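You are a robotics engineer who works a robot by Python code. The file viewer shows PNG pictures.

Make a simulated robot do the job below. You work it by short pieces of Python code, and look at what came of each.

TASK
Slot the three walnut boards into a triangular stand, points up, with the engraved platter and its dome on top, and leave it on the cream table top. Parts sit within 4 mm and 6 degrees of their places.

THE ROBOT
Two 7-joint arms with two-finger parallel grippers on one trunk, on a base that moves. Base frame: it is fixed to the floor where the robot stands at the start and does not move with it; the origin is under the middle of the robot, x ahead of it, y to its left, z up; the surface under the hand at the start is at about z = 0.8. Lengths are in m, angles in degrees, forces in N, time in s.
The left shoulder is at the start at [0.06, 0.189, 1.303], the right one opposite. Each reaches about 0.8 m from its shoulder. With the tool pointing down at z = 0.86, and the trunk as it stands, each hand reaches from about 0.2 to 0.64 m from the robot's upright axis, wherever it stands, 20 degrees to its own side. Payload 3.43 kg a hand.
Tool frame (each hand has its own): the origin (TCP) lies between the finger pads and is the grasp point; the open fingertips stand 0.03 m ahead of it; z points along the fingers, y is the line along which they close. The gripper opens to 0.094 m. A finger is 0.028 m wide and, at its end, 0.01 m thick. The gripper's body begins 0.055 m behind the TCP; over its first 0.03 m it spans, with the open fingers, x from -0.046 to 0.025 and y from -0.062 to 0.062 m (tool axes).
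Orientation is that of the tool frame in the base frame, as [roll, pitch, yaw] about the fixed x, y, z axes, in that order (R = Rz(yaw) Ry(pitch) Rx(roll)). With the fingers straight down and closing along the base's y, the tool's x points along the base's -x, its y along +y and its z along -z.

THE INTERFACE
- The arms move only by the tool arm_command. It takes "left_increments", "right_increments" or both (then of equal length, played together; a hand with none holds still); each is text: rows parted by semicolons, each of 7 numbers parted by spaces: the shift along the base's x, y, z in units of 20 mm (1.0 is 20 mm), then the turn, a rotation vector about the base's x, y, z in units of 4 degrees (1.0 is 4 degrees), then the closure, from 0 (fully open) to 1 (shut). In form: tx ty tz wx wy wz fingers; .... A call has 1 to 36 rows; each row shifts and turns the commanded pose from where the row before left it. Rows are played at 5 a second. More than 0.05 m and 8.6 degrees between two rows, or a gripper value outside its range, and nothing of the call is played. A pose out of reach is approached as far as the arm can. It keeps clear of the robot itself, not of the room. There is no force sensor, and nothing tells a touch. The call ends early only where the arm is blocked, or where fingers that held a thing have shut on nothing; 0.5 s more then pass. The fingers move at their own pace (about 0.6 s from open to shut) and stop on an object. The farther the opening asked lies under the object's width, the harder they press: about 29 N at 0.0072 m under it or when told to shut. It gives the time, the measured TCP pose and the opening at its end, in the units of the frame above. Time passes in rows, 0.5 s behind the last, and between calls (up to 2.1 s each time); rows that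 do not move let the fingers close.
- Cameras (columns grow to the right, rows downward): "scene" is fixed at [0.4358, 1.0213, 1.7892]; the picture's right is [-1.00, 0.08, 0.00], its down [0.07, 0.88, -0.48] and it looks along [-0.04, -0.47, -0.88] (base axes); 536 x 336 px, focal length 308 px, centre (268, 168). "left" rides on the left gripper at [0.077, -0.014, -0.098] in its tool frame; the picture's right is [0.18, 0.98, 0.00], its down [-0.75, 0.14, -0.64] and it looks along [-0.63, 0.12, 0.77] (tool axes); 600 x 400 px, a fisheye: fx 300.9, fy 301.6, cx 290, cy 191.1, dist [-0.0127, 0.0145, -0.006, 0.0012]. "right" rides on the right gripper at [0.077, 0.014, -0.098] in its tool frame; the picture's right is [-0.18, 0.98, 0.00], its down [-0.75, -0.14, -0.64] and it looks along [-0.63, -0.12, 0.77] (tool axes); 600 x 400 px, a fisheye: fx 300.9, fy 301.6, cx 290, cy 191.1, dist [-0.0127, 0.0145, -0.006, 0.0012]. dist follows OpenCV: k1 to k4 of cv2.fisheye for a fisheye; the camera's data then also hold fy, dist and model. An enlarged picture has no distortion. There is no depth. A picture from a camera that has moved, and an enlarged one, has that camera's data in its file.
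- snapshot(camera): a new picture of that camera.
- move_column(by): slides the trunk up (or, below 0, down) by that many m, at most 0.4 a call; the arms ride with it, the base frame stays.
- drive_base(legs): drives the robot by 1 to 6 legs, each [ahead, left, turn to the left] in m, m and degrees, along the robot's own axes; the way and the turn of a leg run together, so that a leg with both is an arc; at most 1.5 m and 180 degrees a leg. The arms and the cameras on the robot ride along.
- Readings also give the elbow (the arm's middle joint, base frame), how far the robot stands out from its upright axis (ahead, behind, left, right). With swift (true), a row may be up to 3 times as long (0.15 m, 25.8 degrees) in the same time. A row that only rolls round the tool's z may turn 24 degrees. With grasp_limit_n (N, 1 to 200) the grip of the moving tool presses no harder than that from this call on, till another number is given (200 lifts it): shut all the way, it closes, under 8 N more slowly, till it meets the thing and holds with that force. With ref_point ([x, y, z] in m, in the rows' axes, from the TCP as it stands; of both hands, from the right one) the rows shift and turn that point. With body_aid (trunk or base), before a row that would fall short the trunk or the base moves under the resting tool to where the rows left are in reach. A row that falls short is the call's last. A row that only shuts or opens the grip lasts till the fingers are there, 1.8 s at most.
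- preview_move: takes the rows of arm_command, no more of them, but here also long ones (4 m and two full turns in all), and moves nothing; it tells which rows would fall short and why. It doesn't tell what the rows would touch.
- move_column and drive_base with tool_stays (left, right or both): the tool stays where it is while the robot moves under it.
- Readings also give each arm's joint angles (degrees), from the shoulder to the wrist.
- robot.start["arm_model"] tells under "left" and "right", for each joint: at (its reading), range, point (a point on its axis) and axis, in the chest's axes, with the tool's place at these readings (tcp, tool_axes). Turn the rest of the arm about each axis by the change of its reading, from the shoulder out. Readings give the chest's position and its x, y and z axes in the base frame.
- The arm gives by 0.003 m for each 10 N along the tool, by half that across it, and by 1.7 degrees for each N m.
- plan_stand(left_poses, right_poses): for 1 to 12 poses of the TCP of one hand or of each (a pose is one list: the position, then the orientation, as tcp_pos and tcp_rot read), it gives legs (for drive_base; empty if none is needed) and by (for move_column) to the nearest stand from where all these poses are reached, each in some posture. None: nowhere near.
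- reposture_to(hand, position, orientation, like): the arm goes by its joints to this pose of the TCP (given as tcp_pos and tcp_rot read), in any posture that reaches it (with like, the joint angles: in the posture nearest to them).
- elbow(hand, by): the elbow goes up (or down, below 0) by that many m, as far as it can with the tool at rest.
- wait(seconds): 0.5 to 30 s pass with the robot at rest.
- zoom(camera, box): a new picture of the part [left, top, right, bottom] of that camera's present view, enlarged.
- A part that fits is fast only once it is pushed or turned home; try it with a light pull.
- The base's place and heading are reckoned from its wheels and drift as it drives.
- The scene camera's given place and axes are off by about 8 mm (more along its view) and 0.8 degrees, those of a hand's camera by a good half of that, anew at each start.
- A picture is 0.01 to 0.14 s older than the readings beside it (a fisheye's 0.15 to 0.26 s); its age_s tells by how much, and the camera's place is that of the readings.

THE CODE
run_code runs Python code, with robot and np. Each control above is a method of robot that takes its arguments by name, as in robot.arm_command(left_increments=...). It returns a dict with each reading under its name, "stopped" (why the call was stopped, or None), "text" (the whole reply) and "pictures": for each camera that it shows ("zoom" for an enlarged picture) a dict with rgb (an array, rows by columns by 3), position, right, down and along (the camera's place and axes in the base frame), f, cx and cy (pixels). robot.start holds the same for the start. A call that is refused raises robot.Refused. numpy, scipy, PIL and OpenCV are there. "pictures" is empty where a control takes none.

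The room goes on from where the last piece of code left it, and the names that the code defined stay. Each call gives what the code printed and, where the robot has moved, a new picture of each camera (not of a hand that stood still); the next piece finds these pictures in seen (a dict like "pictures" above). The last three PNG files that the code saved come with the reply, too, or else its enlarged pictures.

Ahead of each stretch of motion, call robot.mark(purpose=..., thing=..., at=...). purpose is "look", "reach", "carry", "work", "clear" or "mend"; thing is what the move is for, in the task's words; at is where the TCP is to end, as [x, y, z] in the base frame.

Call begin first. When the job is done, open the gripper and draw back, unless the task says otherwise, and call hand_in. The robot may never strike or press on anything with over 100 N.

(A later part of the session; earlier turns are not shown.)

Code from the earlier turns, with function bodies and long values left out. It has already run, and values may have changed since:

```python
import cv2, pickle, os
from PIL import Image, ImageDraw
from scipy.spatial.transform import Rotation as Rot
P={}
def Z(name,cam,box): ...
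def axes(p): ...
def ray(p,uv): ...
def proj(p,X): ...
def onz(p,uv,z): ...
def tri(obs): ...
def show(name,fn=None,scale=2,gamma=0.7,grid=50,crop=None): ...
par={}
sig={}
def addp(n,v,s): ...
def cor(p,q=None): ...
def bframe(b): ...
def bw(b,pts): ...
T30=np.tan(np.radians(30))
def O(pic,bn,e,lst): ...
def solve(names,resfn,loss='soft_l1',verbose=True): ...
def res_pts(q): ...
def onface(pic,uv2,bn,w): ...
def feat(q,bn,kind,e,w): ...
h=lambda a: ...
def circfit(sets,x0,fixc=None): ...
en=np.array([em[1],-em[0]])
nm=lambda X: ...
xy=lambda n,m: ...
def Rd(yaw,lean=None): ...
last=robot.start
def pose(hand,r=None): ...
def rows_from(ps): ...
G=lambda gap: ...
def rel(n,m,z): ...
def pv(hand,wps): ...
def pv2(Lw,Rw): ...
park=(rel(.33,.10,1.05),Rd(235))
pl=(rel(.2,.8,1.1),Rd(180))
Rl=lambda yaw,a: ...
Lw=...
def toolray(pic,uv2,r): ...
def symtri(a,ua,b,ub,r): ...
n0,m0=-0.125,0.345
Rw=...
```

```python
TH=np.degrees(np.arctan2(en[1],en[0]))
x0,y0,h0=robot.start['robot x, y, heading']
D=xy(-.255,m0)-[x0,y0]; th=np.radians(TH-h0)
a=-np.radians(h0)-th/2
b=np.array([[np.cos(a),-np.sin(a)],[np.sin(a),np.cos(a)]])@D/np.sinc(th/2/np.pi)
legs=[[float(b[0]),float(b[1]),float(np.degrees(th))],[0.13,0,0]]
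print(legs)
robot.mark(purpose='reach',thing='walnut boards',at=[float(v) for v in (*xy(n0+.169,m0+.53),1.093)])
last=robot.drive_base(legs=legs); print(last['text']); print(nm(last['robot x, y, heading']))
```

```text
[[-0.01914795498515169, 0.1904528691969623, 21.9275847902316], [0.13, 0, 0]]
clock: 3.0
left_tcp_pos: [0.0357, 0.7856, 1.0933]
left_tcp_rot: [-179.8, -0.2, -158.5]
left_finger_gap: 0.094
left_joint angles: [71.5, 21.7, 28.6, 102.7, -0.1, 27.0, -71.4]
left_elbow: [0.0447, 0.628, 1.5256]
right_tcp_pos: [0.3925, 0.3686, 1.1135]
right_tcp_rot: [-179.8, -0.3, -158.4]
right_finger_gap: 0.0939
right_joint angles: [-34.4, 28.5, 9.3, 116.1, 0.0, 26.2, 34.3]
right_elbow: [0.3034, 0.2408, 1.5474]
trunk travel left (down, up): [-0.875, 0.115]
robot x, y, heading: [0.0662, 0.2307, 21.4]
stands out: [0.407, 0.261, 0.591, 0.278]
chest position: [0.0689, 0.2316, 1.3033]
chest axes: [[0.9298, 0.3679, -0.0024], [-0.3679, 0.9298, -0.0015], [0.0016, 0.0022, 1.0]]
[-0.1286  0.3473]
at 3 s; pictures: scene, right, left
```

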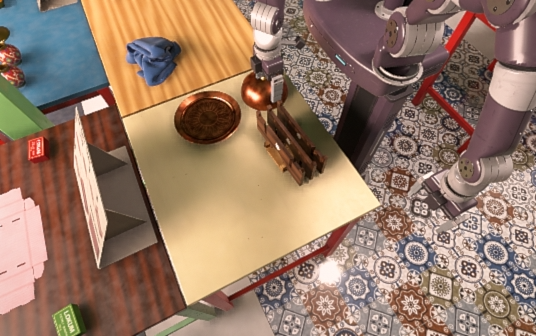

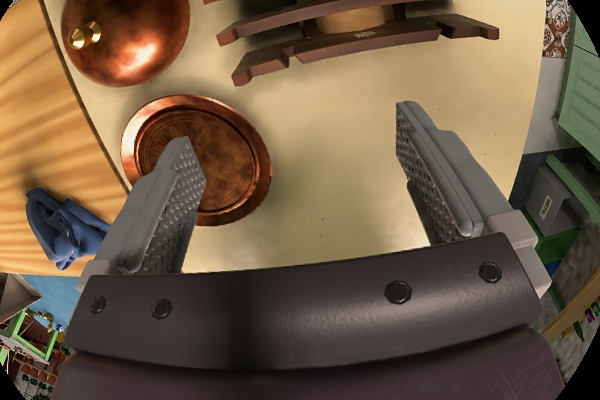

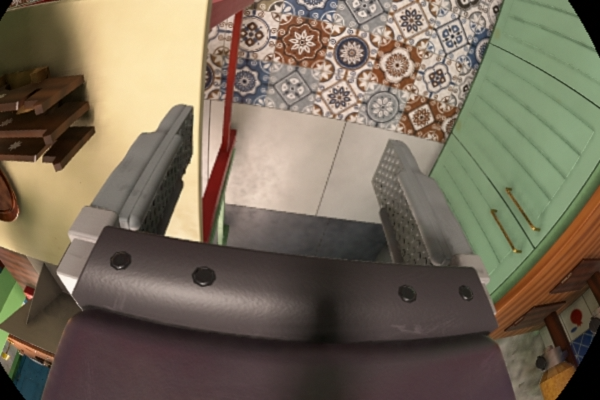

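```python
for k,p in P.items():
    if p['cam']!='scene': p['pose']='0'+p['cam']; p['old']=True; p['rd']=robot.start
PS=np.array([.0003,.0003,.0003,.001,.001,.001])
addp('pose_0left',np.zeros(6),PS); addp('pose_0right',np.zeros(6),PS); addp('odo',np.zeros(3),np.array([.008,.008,.02]))
def Z(name,cam,box,boards=None):
    z=robot.zoom(camera=cam,box=[int(round(b)) for b in box]); p=z['pictures']['zoom']; p['cam']=cam; p['rd']={k:v for k,v in last.items() if k!='pictures'}; P[name]=p
    if cam!='scene':
        p['pose']='%s%s'%(last['clock'],cam)
        if 'pose_'+p['pose'] not in par: addp('pose_'+p['pose'],np.zeros(6),PS)
    p['boards']=list(boards or BOARDS)
    return p
BOARDS=['A','B','C']
for p in P.values(): p['boards']=list(BOARDS)
def cor(p,q=None):
    q=q or par
    c=q['cam_'+p['cam']]
    if 'M' not in p: p['M']=axes(p)
    M=p['M']
    if p.get('pose'): c=c+q['pose_'+p['pose']]
    M2=M@Rot.from_rotvec(c[3:]).as_matrix(); pos=p['position']+M@c[:3]
    if p.get('old') or p['cam']=='scene':
        o=q['odo']; Rz=Rot.from_euler('z',o[2]).as_matrix(); pv_=np.array([.066,.23,0])
        pos=Rz@(pos-pv_)+pv_+[o[0],o[1],0]; M2=Rz@M2
    r=dict(p); r['position']=pos; r['right'],r['down'],r['along']=M2.T; r.pop('M')
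    return r
KIND={'A':'uu','B':'dd','C':'du'}
def outline(q,k):
    L,t,H,hw,Hs,Hp,s,sw,hb,Hu,Hd=[q[n][0] for n in 'L t H hw Hs Hp s sw hb Hu Hd'.split()]; c=.002; cu=.0023
    def half(kk):
        o=[(.024,0,.026,0),(.040,0,.012,0),(.040,0,0,1)]
        if kk=='d': o+=[(s-sw/2-cu,1,0,0),(s-sw/2,1,c,1),(s-sw/2,1,Hd,1),(s+sw/2,1,Hd,1),(s+sw/2,1,c,0),(s+sw/2+cu,1,0,1)]
        o+=[(L,0,0,1),(L,0,Hs,1),(L-hb/2,0,Hp,1),(L-hw,0,Hs,1),(L-hb,0,H,1)]
        if kk=='u': o+=[(s+sw/2+cu,1,H,1),(s+sw/2,1,H-c,1),(s+sw/2,1,Hu,1),(s-sw/2,1,Hu,1),(s-sw/2,1,H-c,1),(s-sw/2-cu,1,H,1)]
        return np.array(o)
    a=half(KIND[k][1]); b=half(KIND[k][0])[::-1]*[-1,-1,1,1]
    o=np.vstack([[[0,0,.036,0]],a,b])
    V=[np.c_[o[:,0]-o[:,1]*w*t/2*T30,np.full(len(o),w*t/2),o[:,2]] for w in (-1,1)]
    return np.vstack(V)
def edgelist(k):
    V=outline(par,k); n=len(V)//2; E=[]
    arch=lambda i: abs(V[i,0])<.041 and .001<V[i,2]<.05
    for i in range(n):
        j=(i+1)%n
        if not(arch(i) or arch(j)): E+=[(i,j),(i+n,j+n)]
        if not arch(i): E.append((i,i+n))
    return E
def inpoly(pts,poly):
    x,y=pts[:,0:1],pts[:,1:2]; a=poly; b=np.roll(poly,-1,0)
    with np.errstate(all='ignore'):
        c=((a[:,1]>y)!=(b[:,1]>y))&(x<(b[:,0]-a[:,0])*(y-a[:,1])/(b[:,1]-a[:,1])+a[:,0])
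    return c.sum(1)%2==1
def hitbox(o,X,lo,hi):
    d=X-o
    with np.errstate(all='ignore'):
        t1=(np.array(lo)-o)/d; t2=(np.array(hi)-o)/d
    tn=np.minimum(t1,t2).max(1); tf=np.maximum(t1,t2).min(1)
    return (tn<tf)&(tf>0)&(tn<1)
def occluded(p,o,X):
    occ=np.zeros(len(X),bool)
    for bn in p['boards']:
        c,R=bframe(par[bn]); ol=(o-c)@R*[1,-1,1]; Xl=(X-c)@R*[1,-1,1]; d=Xl-ol; tm=1-.0004/np.linalg.norm(d,axis=1)
        V=outline(par,bn[0]); n=len(V)//2
        for F in (V[:n],V[n:]):
            t=(F[0,1]-ol[1])/d[:,1]; Q=ol+d*t[:,None]; occ|=(t>0)&(t<tm)&inpoly(Q[:,[0,2]],F[:,[0,2]])
        for i in range(n):
            j=(i+1)%n; F=V[[i,j,j+n,i+n]]; N=np.cross(F[1]-F[0],F[3]-F[0]); ax=[a for a in range(3) if a!=np.argmax(abs(N))]
            t=((F[0]-ol)@N)/(d@N); Q=ol+d*t[:,None]; occ|=(t>0)&(t<tm)&inpoly(Q[:,ax],F[:,ax])
    c,R=bframe(par['B']); ol=(o-c)@R; Xl=(X-c)@R
    for u in (-.06,.06):
        for w in (-.058,-.032,-.013,.013,.032,.058): occ|=hitbox(ol,Xl,[u-.01,w-.008,-.01],[u+.01,w+.008,.023])
    for hand in ('left','right'):
        t,R=pose(hand,p['rd']); g=p['rd'][hand+'_finger_gap']/2; ol=R.inv().apply(o-t); Xl=R.inv().apply(X-t)
        occ|=hitbox(ol,Xl,[-.016,g-.001,-.06],[.016,g+.022,.032])|hitbox(ol,Xl,[-.016,-g-.022,-.06],[.016,-g+.001,.032])|hitbox(ol,Xl,[-.048,-.064,-.25],[.027,.064,-.053])
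        if hand!=p['cam']: occ|=hitbox(ol,Xl,[0,-.035,-.16],[.1,.035,-.08])
    return occ
from scipy.ndimage import map_coordinates, gaussian_filter
def samples(name,step=14):
    p=P[name]; c=cor(p); Hh,W=p['rgb'].shape[:2]; S=[]
    for bi,bn in enumerate(p['boards']):
        V=bw(par[bn],outline(par,bn[0])); U=proj(c,V); dep=(V-c['position'])@c['along']
        for ei,(i,j) in enumerate(edgelist(bn[0])):
            l=np.linalg.norm(U[i]-U[j])
            if l<9 or min(dep[i],dep[j])<.01: continue
            k=min(300,max(1,int(l/step)))
            for f in (np.arange(k)+.5)/k: S.append((bi,i,j,f,*(V[i]*(1-f)+V[j]*f),*((U[j]-U[i])/l),bi*1000+ei))
    S=np.array(S); U=proj(c,S[:,4:7]); ok=(U[:,0]>8)&(U[:,0]<W-8)&(U[:,1]>8)&(U[:,1]<Hh-8); S=S[ok];U=U[ok]
    ok=~occluded(p,c['position'],S[:,4:7]); return S[ok],U[ok]
def grads(p):
    if 'gx' not in p:
        im=(p['rgb']/255.)**.6
        p['gx']=gaussian_filter(im,(1,1,0),order=(0,1,0)).astype('f'); p['gy']=gaussian_filter(im,(1,1,0),order=(1,0,0)).astype('f')
    return p['gx'],p['gy']
EM={}
def match(name,R=4,shift=0,thr=.006,only=None):
    p=P[name]; S,U=samples(name); gx,gy=grads(p); Hh,W=gx.shape[:2]
    T=S[:,7:9]; N=np.c_[-T[:,1],T[:,0]]; U0=U.copy()
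    if shift:
        best=(-1,0,0)
        for dx in range(-shift,shift+1):
            for dy in range(-shift,shift+1):
                x=np.clip((U[:,0]+dx).astype(int),0,W-1); y=np.clip((U[:,1]+dy).astype(int),0,Hh-1)
                sc_=np.minimum(np.linalg.norm(gx[y,x]*N[:,:1]+gy[y,x]*N[:,1:],axis=1),.04).sum()
                best=max(best,(sc_,dx,dy))
        U=U+best[1:]; print(name,'shift',best[1:])
    ds=np.arange(-R,R+.01,.25); ts=np.arange(-3,3.1,1.5)
    Q=U[:,None,None]+N[:,None,None]*ds[None,:,None,None]+T[:,None,None]*ts[None,None,:,None]-.5
    g=np.stack([(map_coordinates(gx[...,c],[Q[...,1],Q[...,0]],order=3,mode='nearest')*N[:,0,None,None]+map_coordinates(gy[...,c],[Q[...,1],Q[...,0]],order=3,mode='nearest')*N[:,1,None,None]).mean(2) for c in range(3)],-1)
    g=np.linalg.norm(g,axis=-1); k=g.argmax(1); ok=(k>0)&(k<len(ds)-1)&(g.max(1)>thr)
    Dd=U0[None]-U0[:,None]; near=(abs((Dd*N[:,None]).sum(-1))<4.5)&(abs((Dd*T[:,None]).sum(-1))<9)&(S[:,9][None]!=S[:,9][:,None])&(abs(T@T.T)>.9)
    ok&=~near.any(1)
    if only: ok&=np.isin(S[:,0],[p['boards'].index(b) for b in only])
    EM[name]=(S[ok],(U+N*ds[k][:,None])[ok],N[ok])
def res_edge(q,name,cache):
    p=P[name]; S,U,N=EM[name]; X=np.zeros((len(S),3))
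    for bi,bn in enumerate(p['boards']):
        m=S[:,0]==bi
        if not m.any(): continue
        if bn not in cache: cache[bn]=bw(q[bn],outline(q,bn[0]))
        V=cache[bn]; f=S[m,3:4]; X[m]=V[S[m,1].astype(int)]*(1-f)+V[S[m,2].astype(int)]*f
    return ((proj(cor(p,q),X)-U)*N).sum(1)/.7
def overlay(name,scale=2,gamma=.7):
    p=P[name]; im=((p['rgb']/255.)**gamma*255).astype(np.uint8); im=cv2.resize(im,None,fx=scale,fy=scale,interpolation=cv2.INTER_CUBIC)
    S,U=samples(name,step=5)
    for u in U: cv2.circle(im,(int(u[0]*scale),int(u[1]*scale)),1,(0,255,255),-1)
    Image.fromarray(im).save(name+'_o.png')
# finger features: tool-frame points, mirrored, riding with the opening
addp('f_tip',[.014,.002,.029],np.array([.001,.003,.002]))
FO=[]
def res_fing(q):
    out=[]
    for pic,sx,sy,uv in FO:
        p=P[pic]; t,R=pose(p['cam'],p['rd']); f=q['f_tip']; X=np.array([sx*f[0],sy*(p['rd'][p['cam']+'_finger_gap']/2+f[1]),f[2]])
        c=dict(CT[p['cam']],f=p['f'],cx=p['cx'],cy=p['cy']); out.append(proj(cor(c,q),X)[0]-h(uv))
    return np.concatenate(out)/1.5
CT={}
for hand in ('left','right'):
    acc=[];Ms=[]
    for r_ in (robot.start,last):
        pc=r_['pictures'].get(hand) or seen[hand]; t,R=pose(hand,r_); acc.append(R.inv().apply(pc['position']-t)); Ms.append(R.inv().as_matrix()@axes(pc))
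    M=np.mean(Ms,0); CT[hand]=dict(cam=hand,position=np.mean(acc,0),right=M[:,0],down=M[:,1],along=M[:,2]); print(hand,acc,M)
FO+=[('lf0a',1,-1,(905,258)),('lf0b',1,1,(381,186)),('lf0a',-1,-1,(921,755)),('lf0b',-1,1,(174,632))]
Z('r6','right',[205,0,315,110]); Z('r7','right',[400,0,510,110]); Z('l4','left',[0,65,110,175]); Z('r8','right',[115,80,275,240]); Z('r9','right',[55,0,195,140])
for n in ['s1','s2','l1','l2','r1']: match(n)
for n in ['r6','r7','l4']: match(n,R=6,shift=40)
show('rf0a',scale=1);show('rf0b',scale=1)
Image.fromarray(np.hstack([np.array(Image.open('rf0a.png')),np.array(Image.open('rf0b.png'))])).save('rf.png')
overlay('r6');overlay('l4')
```

```text
left [array([ 0.0758, -0.0146, -0.0982]), array([ 0.0763, -0.015 , -0.0984])] [[ 0.185  -0.7532 -0.6312]
 [ 0.9827  0.1407  0.1202]
 [-0.0017 -0.6426  0.7662]]
right [array([ 0.0758,  0.0124, -0.0982]), array([ 0.0783,  0.0152, -0.0965])] [[-0.1852 -0.7533 -0.6311]
 [ 0.9827 -0.1423 -0.1186]
 [-0.0005 -0.6421  0.7666]]
Traceback (most recent call last):
  File "code14", line 144, in <module>
    for n in ['s1','s2','l1','l2','r1']: match(n)
                                         ~~~~~^^^
  File "code14", line 96, in match
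    p=P[name]; S,U=samples(name); gx,gy=grads(p); Hh,W=gx.shape[:2]
                   ~~~~~~~^^^^^^
  File "code14", line 88, in samples
    ok=~occluded(p,c['position'],S[:,4:7]); return S[ok],U[ok]
        ~~~~~~~~^^^^^^^^^^^^^^^^^^^^^^^^^^
  File "code14", line 73, in occluded
    t,R=pose(hand,p['rd']); g=p['rd'][hand+'_finger_gap']/2; ol=R.inv().apply(o-t); Xl=R.inv().apply(X-t)
                  ~^^^^^^
KeyError: 'rd'
at 3 s; pictures: 053_zoom.png, 054_zoom.png, 055_zoom.png
```

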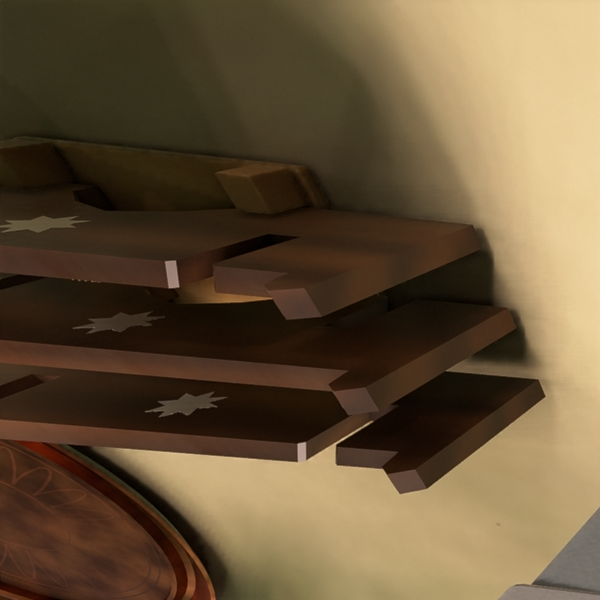

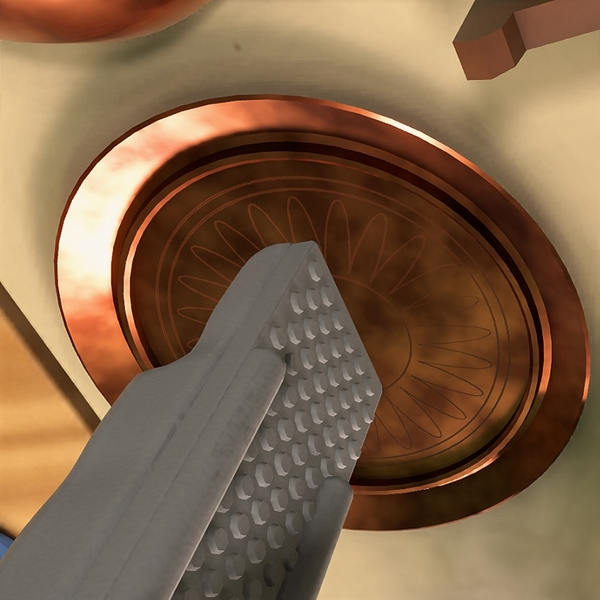

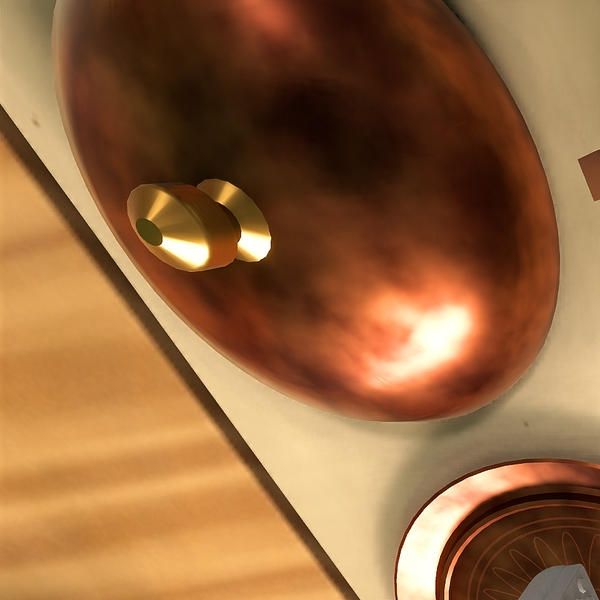

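```python
for p in P.values(): p.setdefault('rd',robot.start)
print(last['pictures'].keys())
for hand,n in (('left','l4'),('right','r6')):
    print(last['pictures'].get(hand,{}).get('position'),seen[hand]['position'],P[n]['position'])
    print(last['pictures'].get(hand,{}).get('along'),seen[hand]['along'],P[n]['along'])
    for r_,pc in ((robot.start,robot.start['pictures'][hand]),(last,P[n])):
        t,R=pose(hand,r_); print(hand,R.inv().apply(pc['position']-t),np.degrees((R.inv()*Rot.from_matrix(axes(pc))).as_rotvec()))
sn=robot.snapshot(camera='right'); print(sn['text'],sn.keys())
for n in ['s1','s2','l1','l2','r1']: match(n)
for n in ['r6','r7','l4']: match(n,R=6,shift=40)
show('rf0a',scale=1);show('rf0b',scale=1)
Image.fromarray(np.hstack([np.array(Image.open('rf0a.png')),np.array(Image.open('rf0b.png'))])).save('rf.png')
overlay('r6');overlay('l4')
```

```text
dict_keys([])
None [-0.0296  0.7441  1.192 ] [-0.0296  0.7441  1.192 ]
None [ 0.5412  0.3399 -0.7692] [ 0.5412  0.3399 -0.7692]
left [ 0.0758 -0.0146 -0.0982] [-33.3804 -27.5565  75.9861]
left [ 0.0763 -0.015  -0.0984] [-33.326  -27.5038  75.8304]
None [0.3145 0.3544 1.2104] [0.3145 0.3544 1.2104]
None [ 0.6284  0.121  -0.7684] [ 0.6284  0.121  -0.7684]
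right [ 0.0758  0.0124 -0.0982] [-28.7908 -34.9498  96.1672]
right [ 0.0783  0.0152 -0.0965] [-29.184  -34.8787  96.0561]
taken dict_keys(['stopped', 'text', 'taken', 'pictures'])
r6 shift (0, 6)
r7 shift (-8, 11)
l4 shift (-5, 5)
at 3 s; pictures: rf.png, r6_o.png, l4_o.png
```

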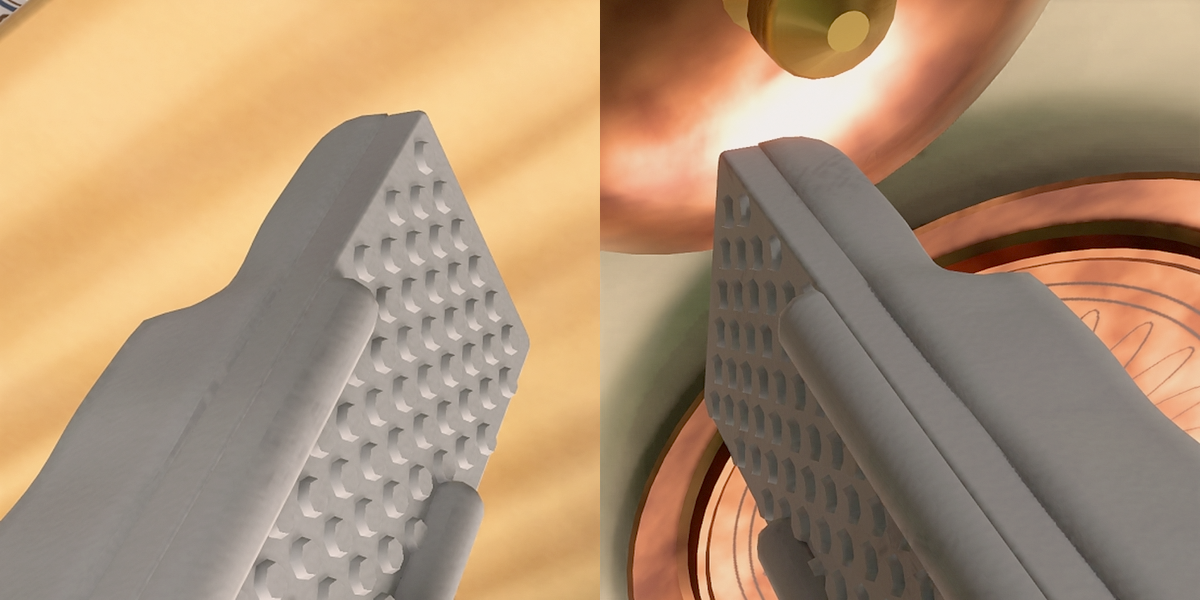

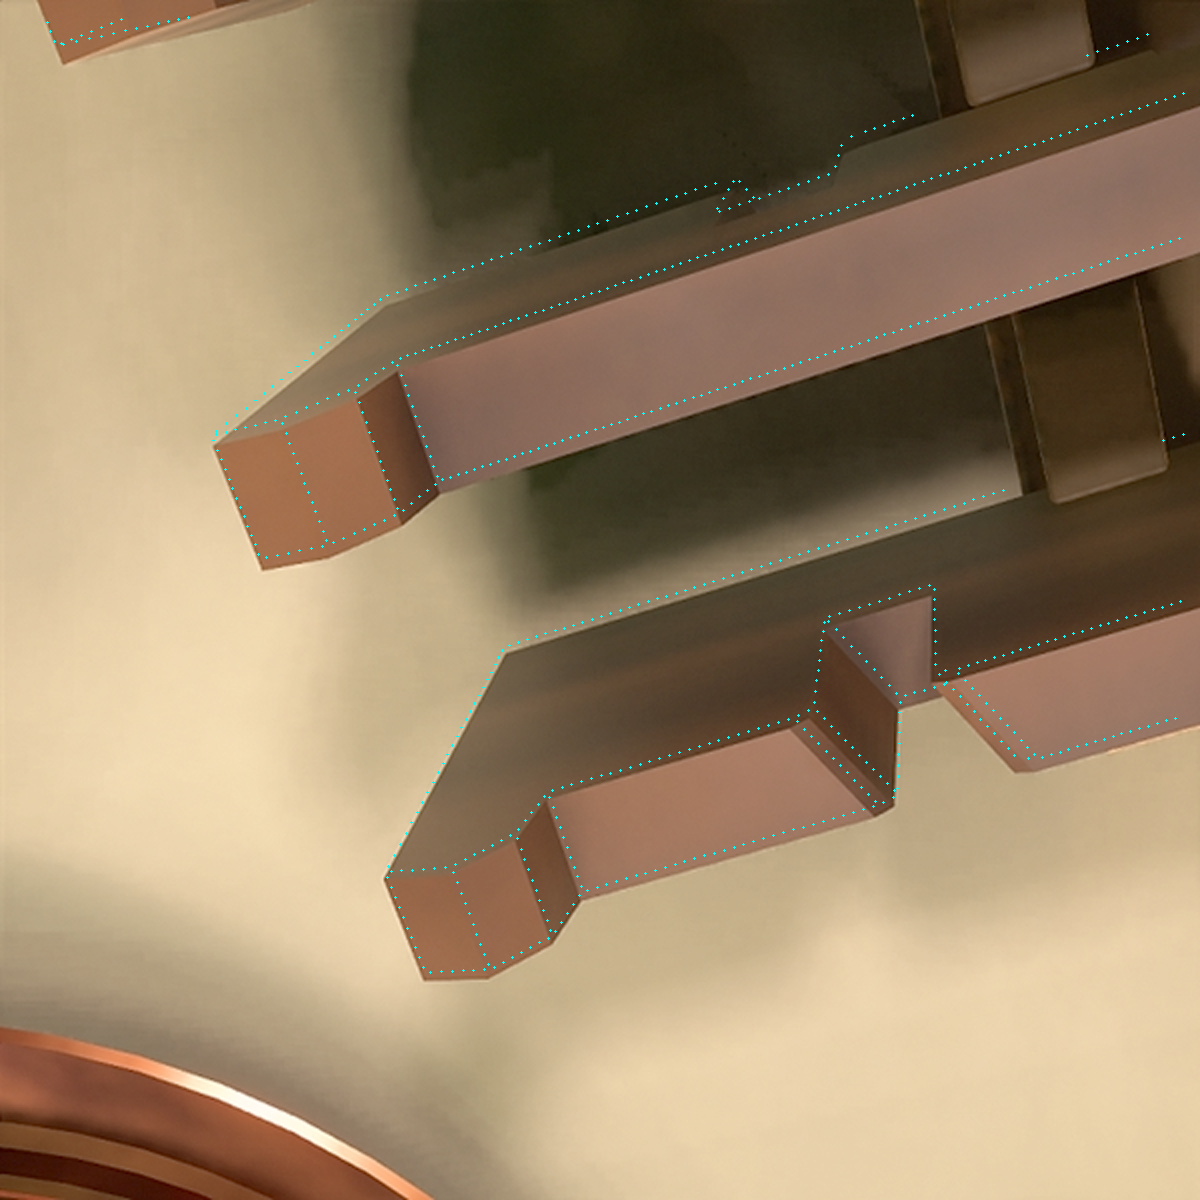

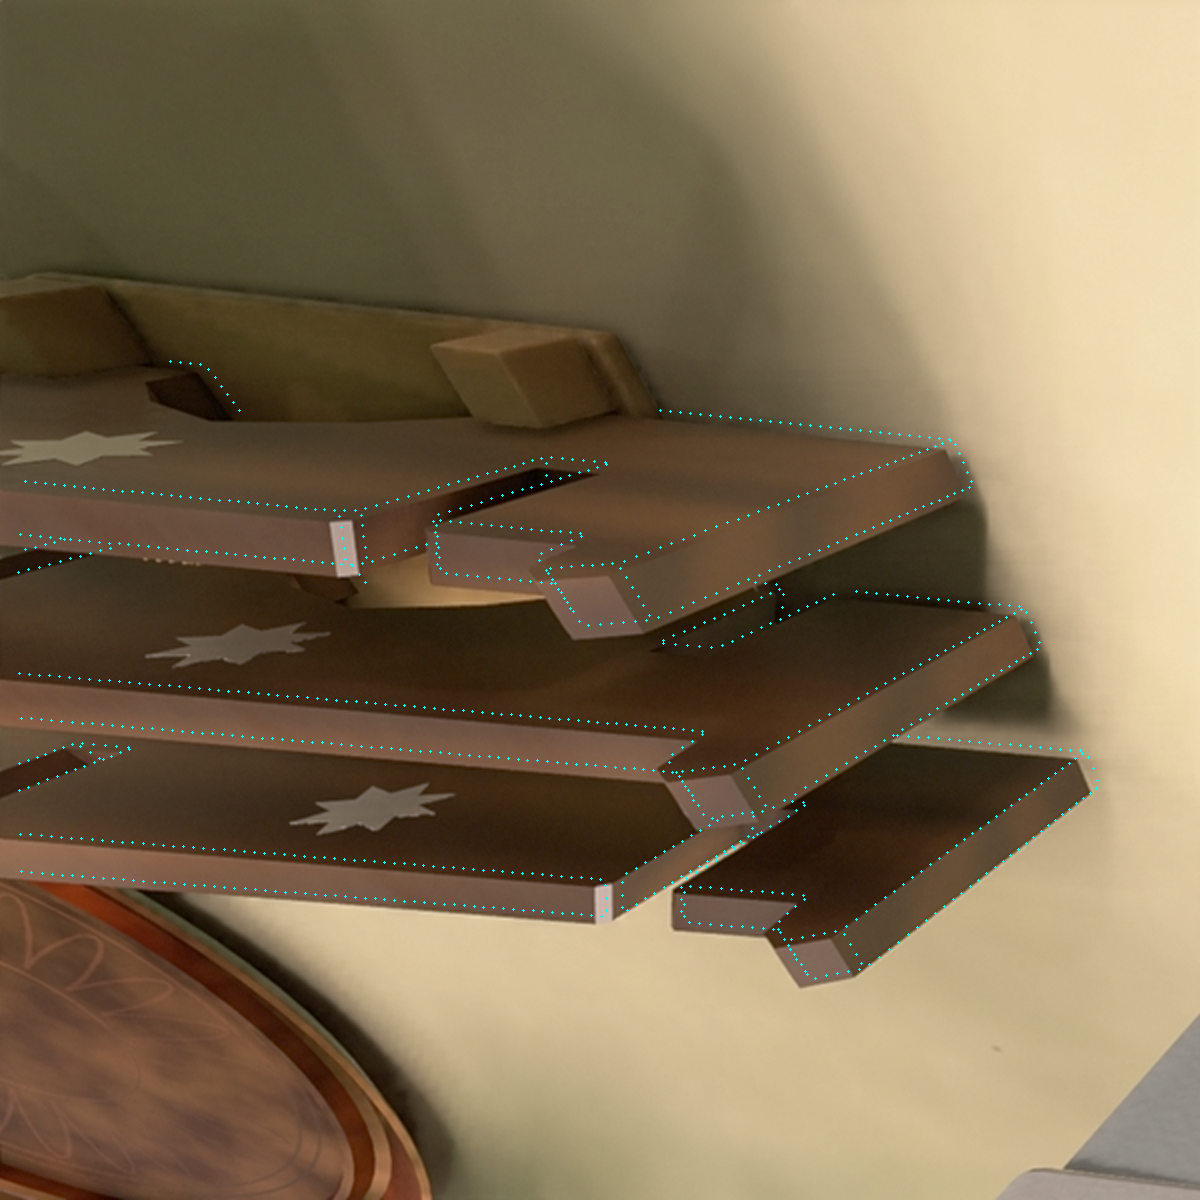

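```python
for hand,sg in (('left',1),('right',-1)):
    Rz=Rot.from_euler('z',-sg*10.65,degrees=True).as_matrix(); a=np.radians(39.97)
    M=Rz@np.array([[0,1,0],[-np.cos(a),0,-np.sin(a)],[-np.sin(a),0,np.cos(a)]]).T
    CT[hand]=dict(cam=hand,position=Rz@[.078,0,-.098],right=M[:,0],down=M[:,1],along=M[:,2])
PS=np.array([.0007]*3+[.0015]*3)
for n in par:
    if n.startswith('pose_'): sig[n]=(np.zeros(6),PS)
FO+=[('rf0a',1,-1,(846,221)),('rf0b',1,1,(243,304)),('rf0a',-1,-1,(1058,692)),('rf0b',-1,1,(209,802))]
addp('zt',.803,.01)
PT={'fl1':('floor',[('l3',(188,448)),('r5',(286,484))]),'fl2':('floor',[('l3',(377,388)),('r5',(472,299))]),
    'sp1':('tab',[('l2',(537,511)),('r1',(368,827))]),'sp2':('tab',[('s4',(519,97)),('r5',(969,763)),('r9',(70,243))]),
    'knob':('free',[('s4',(528,110)),('r3',(315,53)),('r1',(108,1140)),('r9',(298,465))])}
for n,(k,l) in PT.items(): addp(n,tri([(cor(P[a]),h(b)) for a,b in l])[0],.1)
def res_free(q):
    out=[]
    for n,(k,l) in PT.items():
        X=q[n].copy()
        if k=='floor': X[2]=0.001
        if k=='tab': X[2]=q['zt'][0]
        for a,b in l: out.append((proj(cor(P[a],q),X)[0]-h(b))/.8)
    return np.concatenate(out)
GEO='L t H hw hb Hs Hp s sw Hu Hd'.split()
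class Track(dict):
    def __getitem__(s,k): s.used.add(k); return dict.__getitem__(s,k)
EXTRA={}
def BA(pics,fixed=(),it=6,show_=()):
    blocks=[(lambda q,n=n:res_edge(q,n,{}),True) for n in pics if len(EM[n][0])]+[(res_fing,False),(res_free,True)]+[(f,False) for f in EXTRA.values()]
    deps=[]
    for f,_ in blocks:
        q=Track(par); q.used=set(); f(q); deps.append([n for n in q.used if n not in fixed])
    names=sorted(set(sum(deps,[]))); idx=dict(zip(names,np.cumsum([0]+[len(par[n]) for n in names]))); Nn=sum(len(par[n]) for n in names)
    for k in range(it):
        if k%3==0:
            Js=[]
            for (f,rob),dp in zip(blocks,deps):
                r0=f(par); cols=[];J=[]
                for n in dp:
                    for i in range(len(par[n])):
                        q=dict(par); q[n]=par[n].copy(); q[n][i]+=1e-6; J.append((f(q)-r0)/1e-6); cols.append(idx[n]+i)
                Js.append((np.array(J).T,np.array(cols,int)))
        Hh=np.zeros((Nn,Nn)); g=np.zeros(Nn)
        for (f,rob),(J,cols) in zip(blocks,Js):
            if not len(cols): continue
            r0=f(par); w=1/(1+(r0/(1.0 if k>1 else 6))**2) if rob else np.ones(len(r0))
            Hh[np.ix_(cols,cols)]+=J.T@(J*w[:,None]); g[cols]+=J.T@(w*r0)
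        for n in names:
            sl=np.arange(idx[n],idx[n]+len(par[n])); Hh[sl,sl]+=1/sig[n][1]**2; g[sl]+=(par[n]-sig[n][0])/sig[n][1]**2
        dx=-np.linalg.solve(Hh,g)
        for n in names: par[n]=par[n]+dx[idx[n]:idx[n]+len(par[n])]
    sd=np.sqrt(np.diag(np.linalg.inv(Hh)))
    for n in names:
        if show_=='all' or n in show_: print(n,np.round(par[n]*1000,2),'+-',np.round(1000*sd[idx[n]:idx[n]+len(par[n])],2))
    if show_: print({n:(len(EM[n][0]),round(float(np.median(abs(res_edge(par,n,{}))))*.7,2)) for n in pics if len(EM[n][0])})
PICS=['s1','s2','l1','l2','r1','r6','r7','l4']
BA(PICS,it=9)
for n in PICS: match(n,R=3)
BA(PICS,show_='all')
```

```text
A [ 362.4   444.27  810.14 2034.67   -0.51   -0.89] +- [1.56 0.76 2.19 1.26 2.36 1.02]
B [ 322.11  424.14  810.2  2034.56   -0.24   -1.01] +- [1.53 0.75 2.17 1.26 2.33 1.04]
C [ 281.84  404.    810.13 2034.25    0.07   -0.93] +- [1.5  0.75 2.16 1.26 2.31 1.04]
H [89.99] +- [0.18]
Hd [45.21] +- [0.26]
Hp [110.06] +- [0.22]
Hs [104.03] +- [0.2]
Hu [44.78] +- [0.16]
L [146.01] +- [0.21]
cam_left [-0.45  1.18 -0.19  3.79  3.61  1.49] +- [0.25 1.01 2.3  2.42 1.45 1.05]
cam_right [-1.3   1.25  9.18  8.42 -2.56 -7.3 ] +- [0.26 0.99 2.17 2.31 1.53 1.1 ]
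cam_scene [ 0.27 -5.09  1.41 -6.55 -7.63  4.84] +- [2.51 2.18 2.2  1.58 2.11 1.58]
f_tip [13.99  1.85 29.2 ] +- [0.26 0.87 1.73]
fl1 [ 293.08 -548.      7.48] +- [  3.11   2.63 100.  ]
fl2 [ 216.39 -359.2    10.29] +- [  3.07   2.29 100.  ]
hb [18.] +- [0.06]
hw [16.05] +- [0.05]
knob [389.89 128.65 928.95] +- [1.51 0.87 2.12]
odo [ 3.51  0.71 -4.58] +- [0.86 0.9  1.4 ]
pose_0left [-0.3  -0.17  0.59  1.27 -0.35 -0.46] +- [0.61 0.52 0.51 1.11 1.19 1.13]
pose_0right [ 0.26 -0.26 -0.19  0.76  0.6   0.1 ] +- [0.61 0.56 0.59 1.16 1.23 1.12]
pose_3.0left [ 0.49 -0.25  0.14 -0.83  0.74  0.14] +- [0.61 0.56 0.57 1.12 1.2  1.11]
pose_3.0right [-0.43  0.69 -0.43 -0.4  -1.24 -0.52] +- [0.61 0.54 0.52 1.16 1.22 1.09]
s [84.97] +- [0.12]
sp1 [316.83 279.63 804.68] +- [  1.57   0.83 100.  ]
sp2 [384.82  -9.15 803.85] +- [  1.65   1.12 100.  ]
sw [14.66] +- [0.05]
t [12.1] +- [0.02]
zt [801.79] +- [2.14]
{'s1': (194, 0.24), 's2': (178, 0.21), 'l1': (287, 0.04), 'l2': (19, 0.09), 'r1': (253, 0.01), 'r6': (247, 0.02), 'r7': (209, 0.01), 'l4': (278, 0.2)}
at 3 s; pictures: none, as the robot has not moved
```

```python
for n,v in dict(L=.146,H=.090,Hs=.104,Hp=.110,s=.085,hb=.018,hw=.016).items(): par[n][:]=v
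FIX=list(GEO)
BA(PICS,fixed=FIX,show_=['A','zt','cam_left','cam_right'])
def path(wps,v=0.04,w=7.5,acc=0.35,blend=0.04):
    # wps: (pos,Rot,closure[,speed factor of the stretch that ends there[,blend radius]])
    def mix(a,b,f): return (a[0]*(1-f)+b[0]*f,Rot.from_rotvec((b[1]*a[1].inv()).as_rotvec()*f)*a[1],a[2]*(1-f)+b[2]*f)
    W=[(np.array(x[0],float),x[1],x[2]) for x in wps]; sp=[x[3] if len(x)>3 else 1 for x in wps]; bl=[x[4] if len(x)>4 else blend for x in wps]
    dense=[W[0]]; ds=[sp[1]]; cur=W[0]
    for i in range(1,len(W)):
        if i<len(W)-1:
            l0=np.linalg.norm(W[i][0]-W[i-1][0])+1e-9; l1=np.linalg.norm(W[i+1][0]-W[i][0])+1e-9
            a=mix(W[i],W[i-1],min(.5,bl[i]/l0)); b=mix(W[i],W[i+1],min(.5,bl[i]/l1))
        else: a=W[i]
        for f in np.linspace(0,1,41)[1:]: dense.append(mix(cur,a,f)); ds.append(sp[i])
        if i<len(W)-1:
            for f in np.linspace(0,1,21)[1:]: dense.append(mix(mix(a,W[i],f),mix(W[i],b,f),f)); ds.append(sp[i]*(1-f)+sp[i+1]*f)
            cur=b
    c=np.array([max(np.linalg.norm(b[0]-a[0])/v,np.degrees((b[1]*a[1].inv()).magnitude())/w,1e-7) for a,b in zip(dense[:-1],dense[1:])])
    vel=np.array(ds,float); vel[0]=vel[-1]=.02
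    for i in range(1,len(vel)): vel[i]=min(vel[i],np.sqrt(vel[i-1]**2+2*acc*c[i-1]))
    for i in range(len(vel)-2,-1,-1): vel[i]=min(vel[i],np.sqrt(vel[i+1]**2+2*acc*c[i]))
    T=np.r_[0,np.cumsum(2*c/(vel[1:]+vel[:-1]))]; n=max(1,int(np.ceil(T[-1]))); out=[]
    for t in np.linspace(0,T[-1],n+1):
        x=np.interp(t,T,np.arange(len(T))); i=min(int(x),len(T)-2); out.append(mix(dense[i],dense[i+1],x-i))
    return out
CMD={}
LOG=[]
def go(left=None,right=None,preview=False,raw=False,**kw):
    ps={}
    for hand,wp in (('left',left),('right',right)):
        if wp: ps[hand]=[CMD[hand]]+wp if raw else path([CMD[hand]]+wp)
    n=max(len(x) for x in ps.values())
    for x in ps.values(): x+=[x[-1]]*(n-len(x))
    args={hand+'_increments':rows_from(x) for hand,x in ps.items()}
    t=robot.preview_move(**args)['text']
    if preview or 'every row is in reach' not in t: print('rows',n-1,t); return False
    global last
    last=robot.arm_command(**args,**kw)
    print('rows',n-1,'stopped',last['stopped'],'clock',last['clock'])
    for hand,x in ps.items():
        CMD[hand]=x[-1]; report(hand)
    LOG.append((last['clock'],dict(CMD)))
    return last['stopped'] is None
def tcp_cam(p,corr=True):
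    ct=CT[p['cam']]
    if corr: p=cor(p); ct=cor(ct)
    R=axes(p)@axes(ct).T; return p['position']-R@ct['position'],Rot.from_matrix(R)
def report(hand):
    t,R=pose(hand); c=CMD[hand]
    print(hand,t,'gap',last[hand+'_finger_gap'],'read-cmd',np.round((t-c[0])*1000,1),np.round(np.degrees((R*c[1].inv()).as_rotvec()),2),last[hand+'_joint angles'])
    if hand in last['pictures']:
        t,R=tcp_cam(dict(last['pictures'][hand],cam=hand),False); print('   cam-cmd',np.round((t-c[0])*1000,1),np.round(np.degrees((R*c[1].inv()).as_rotvec()),2))
for hand,n in (('left','l4'),('right','r6')):
    t,R=tcp_cam(P[n]); t2,R2=pose(hand); CMD[hand]=((t+t2)/2,Rot.concatenate([R,R2]).mean(),0.)
S=xy(.388,.52); YA=TH+90; RIN=.085/np.sqrt(3)
def target(yaw,S_=None):
    a=np.radians(yaw); return np.r_[(S if S_ is None else S_)-RIN*np.array([np.sin(a),-np.cos(a)]),par['zt'][0],a,0,0]
TG={'A':target(YA),'C':target(YA-120),'B':target(YA+120)}
def camat(hand,t,R):
    ct=CT[hand]; M=R.as_matrix()@axes(ct); return dict(P['0'+hand],position=t+R.apply(ct['position']),right=M[:,0],down=M[:,1],along=M[:,2])
for n_,m_,z_,y_ in [(.36,.15,1.08,215),(.36,.15,1.08,225),(.42,.16,1.08,230),(.42,.16,1.05,222),(.40,.18,1.1,225)]:
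    c=camat('right',np.r_[xy(n_,m_),z_],Rd(y_)); print(n_,m_,z_,y_,[np.round(proj(c,bw(TG[k],[[.085,0,.09],[.085,0,.0]]))).tolist() for k in 'ACB'])
print({k:[np.round(nm(x),3) for x in bw(b,[[-.146,0,0],[.146,0,0]])] for k,b in TG.items()})
```

```text
A [ 362.47  444.36  810.01 2034.67   -0.65   -0.94] +- [1.4  0.76 2.04 1.25 2.3  1.  ]
cam_left [-0.44  1.11  0.01  3.65  3.53  1.44] +- [0.24 1.   2.23 2.41 1.41 1.04]
cam_right [-1.32  1.18  9.37  8.37 -2.45 -7.23] +- [0.25 0.98 2.11 2.3  1.53 1.1 ]
zt [801.66] +- [2.01]
{'s1': (194, 0.24), 's2': (178, 0.21), 'l1': (287, 0.07), 'l2': (19, 0.04), 'r1': (253, 0.01), 'r6': (247, 0.03), 'r7': (209, 0.02), 'l4': (278, 0.21)}
0.36 0.15 1.08 215 [[[595.0, 107.0], [559.0, 83.0]], [[527.0, 181.0], [499.0, 149.0]], [[528.0, 82.0], [490.0, 59.0]]]
0.36 0.15 1.08 225 [[[574.0, 150.0], [543.0, 122.0]], [[498.0, 211.0], [475.0, 177.0]], [[515.0, 117.0], [481.0, 89.0]]]
0.42 0.16 1.08 230 [[[579.0, 139.0], [547.0, 112.0]], [[502.0, 196.0], [477.0, 162.0]], [[525.0, 93.0], [488.0, 68.0]]]
0.42 0.16 1.05 222 [[[608.0, 114.0], [571.0, 87.0]], [[533.0, 185.0], [503.0, 149.0]], [[549.0, 72.0], [505.0, 48.0]]]
0.4 0.18 1.1 225 [[[570.0, 118.0], [537.0, 93.0]], [[494.0, 181.0], [470.0, 149.0]], [[505.0, 76.0], [470.0, 55.0]]]
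{'A': [array([0.339, 0.374]), array([0.339, 0.666])], 'C': [array([0.286, 0.636]), array([0.539, 0.49 ])], 'B': [array([0.539, 0.55 ]), array([0.286, 0.404])]}
at 3 s; pictures: none, as the robot has not moved
```

```python
HG=.070; GO=G(.027)
def grasp_pose(b,flip,dz=0,du=0):
    return bw(np.r_[b[:4],0,0],[du,0,HG+dz])[0],Rd(np.degrees(b[3])+(180 if flip else 0))
fl=lambda v:[float(x) for x in v]
g,Rg=grasp_pose(par['A'],True)
robot.mark(purpose='reach',thing='walnut board with both slots up',at=fl(g))
go(left=[(g+[0,0,.075],Rg,GO)],right=[(np.r_[xy(.40,.17),1.08],Rd(222),0.)])
```

```text
rows 16 stopped None clock 7.4
left [0.3614 0.4404 0.9571] gap 0.0279 read-cmd [-1.1 -4.   2.1] [ 0.18  0.09 -0.08] [-19.2, 25.0, 59.8, 86.0, -1.0, 9.2, 115.1]
right [0.6205 0.2615 1.0797] gap 0.0939 read-cmd [-2.3 -1.2 -0.3] [ 0.07 -0.07 -0.1 ] [-1.9, 52.0, -3.1, 92.5, 0.0, 38.4, -18.4]
at 7 s; pictures: scene, right, left
```

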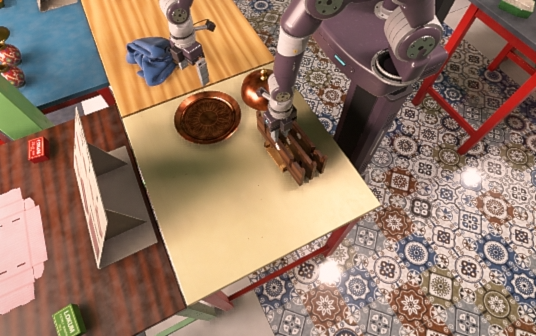

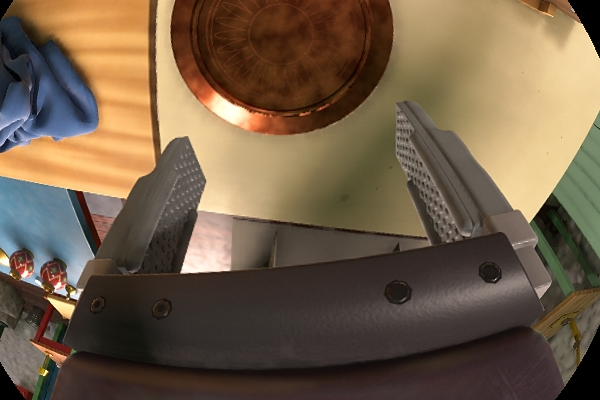

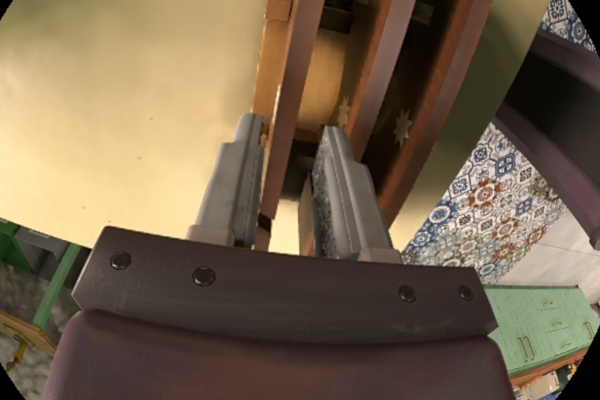

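```python
Z('l5','left',[235,0,455,220]); Z('l6','left',[235,100,345,210]); Z('l7','left',[235,165,335,265]); Z('r10','right',[290,20,410,140]); Z('r11','right',[165,20,285,140])
def rep(n):
    p=P[n]; c=CMD[p['cam']]
    for k in (False,True):
        t,R=tcp_cam(p,k); print(n,'fit' if k else 'raw','cam-cmd',np.round((t-c[0])*1000,1),np.round(np.degrees((R*c[1].inv()).as_rotvec()),2))
def addpics(ns,shift=40,show_=()):
    for n in ns: match(n,R=6,shift=shift)
    PICS.extend(n for n in ns if n not in PICS)
    BA(PICS,fixed=FIX)
    for n in ns: match(n,R=3)
    BA(PICS,fixed=FIX,show_=show_)
addpics(['l5','l7'],show_=['A','zt','cam_left','cam_right','pose_7.4left'])
rep('l5');rep('r10')
overlay('l5');show('l6');show('r10')
```

```text
l5 shift (7, 2)
l7 shift (12, 8)
A [ 361.62  443.67  810.41 2034.1     0.44   -0.76] +- [0.54 0.54 1.6  1.12 1.1  0.82]
cam_left [-0.41  1.11 -0.64  4.4   3.3   1.33] +- [0.2  0.96 1.37 1.11 1.14 0.94]
cam_right [-1.25  1.17  8.73  8.97 -2.93 -7.32] +- [0.22 0.97 1.36 1.46 1.35 1.04]
pose_7.4left [-0.53 -0.07  0.45  0.01 -0.28 -0.64] +- [0.54 0.52 0.49 1.28 1.13 1.05]
zt [802.28] +- [1.63]
{'s1': (194, 0.26), 's2': (178, 0.2), 'l1': (287, 0.07), 'l2': (19, 0.04), 'r1': (253, 0.01), 'r6': (247, 0.07), 'r7': (209, 0.06), 'l4': (278, 0.21), 'l5': (256, 0.22), 'l7': (111, 0.22)}
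l5 raw cam-cmd [-2.4 -3.2  1.6] [ 0.14  0.14 -0.13]
l5 fit cam-cmd [-2.  -2.7  1.2] [ 0.16  0.11 -0.11]
r10 raw cam-cmd [-2.2 -1.6  0.1] [-0.01 -0.02 -0.01]
r10 fit cam-cmd [-2.2 -1.6  0.1] [-0.01 -0.02 -0.01]
at 7 s; pictures: l5_o.png, l6.png, r10.png
```

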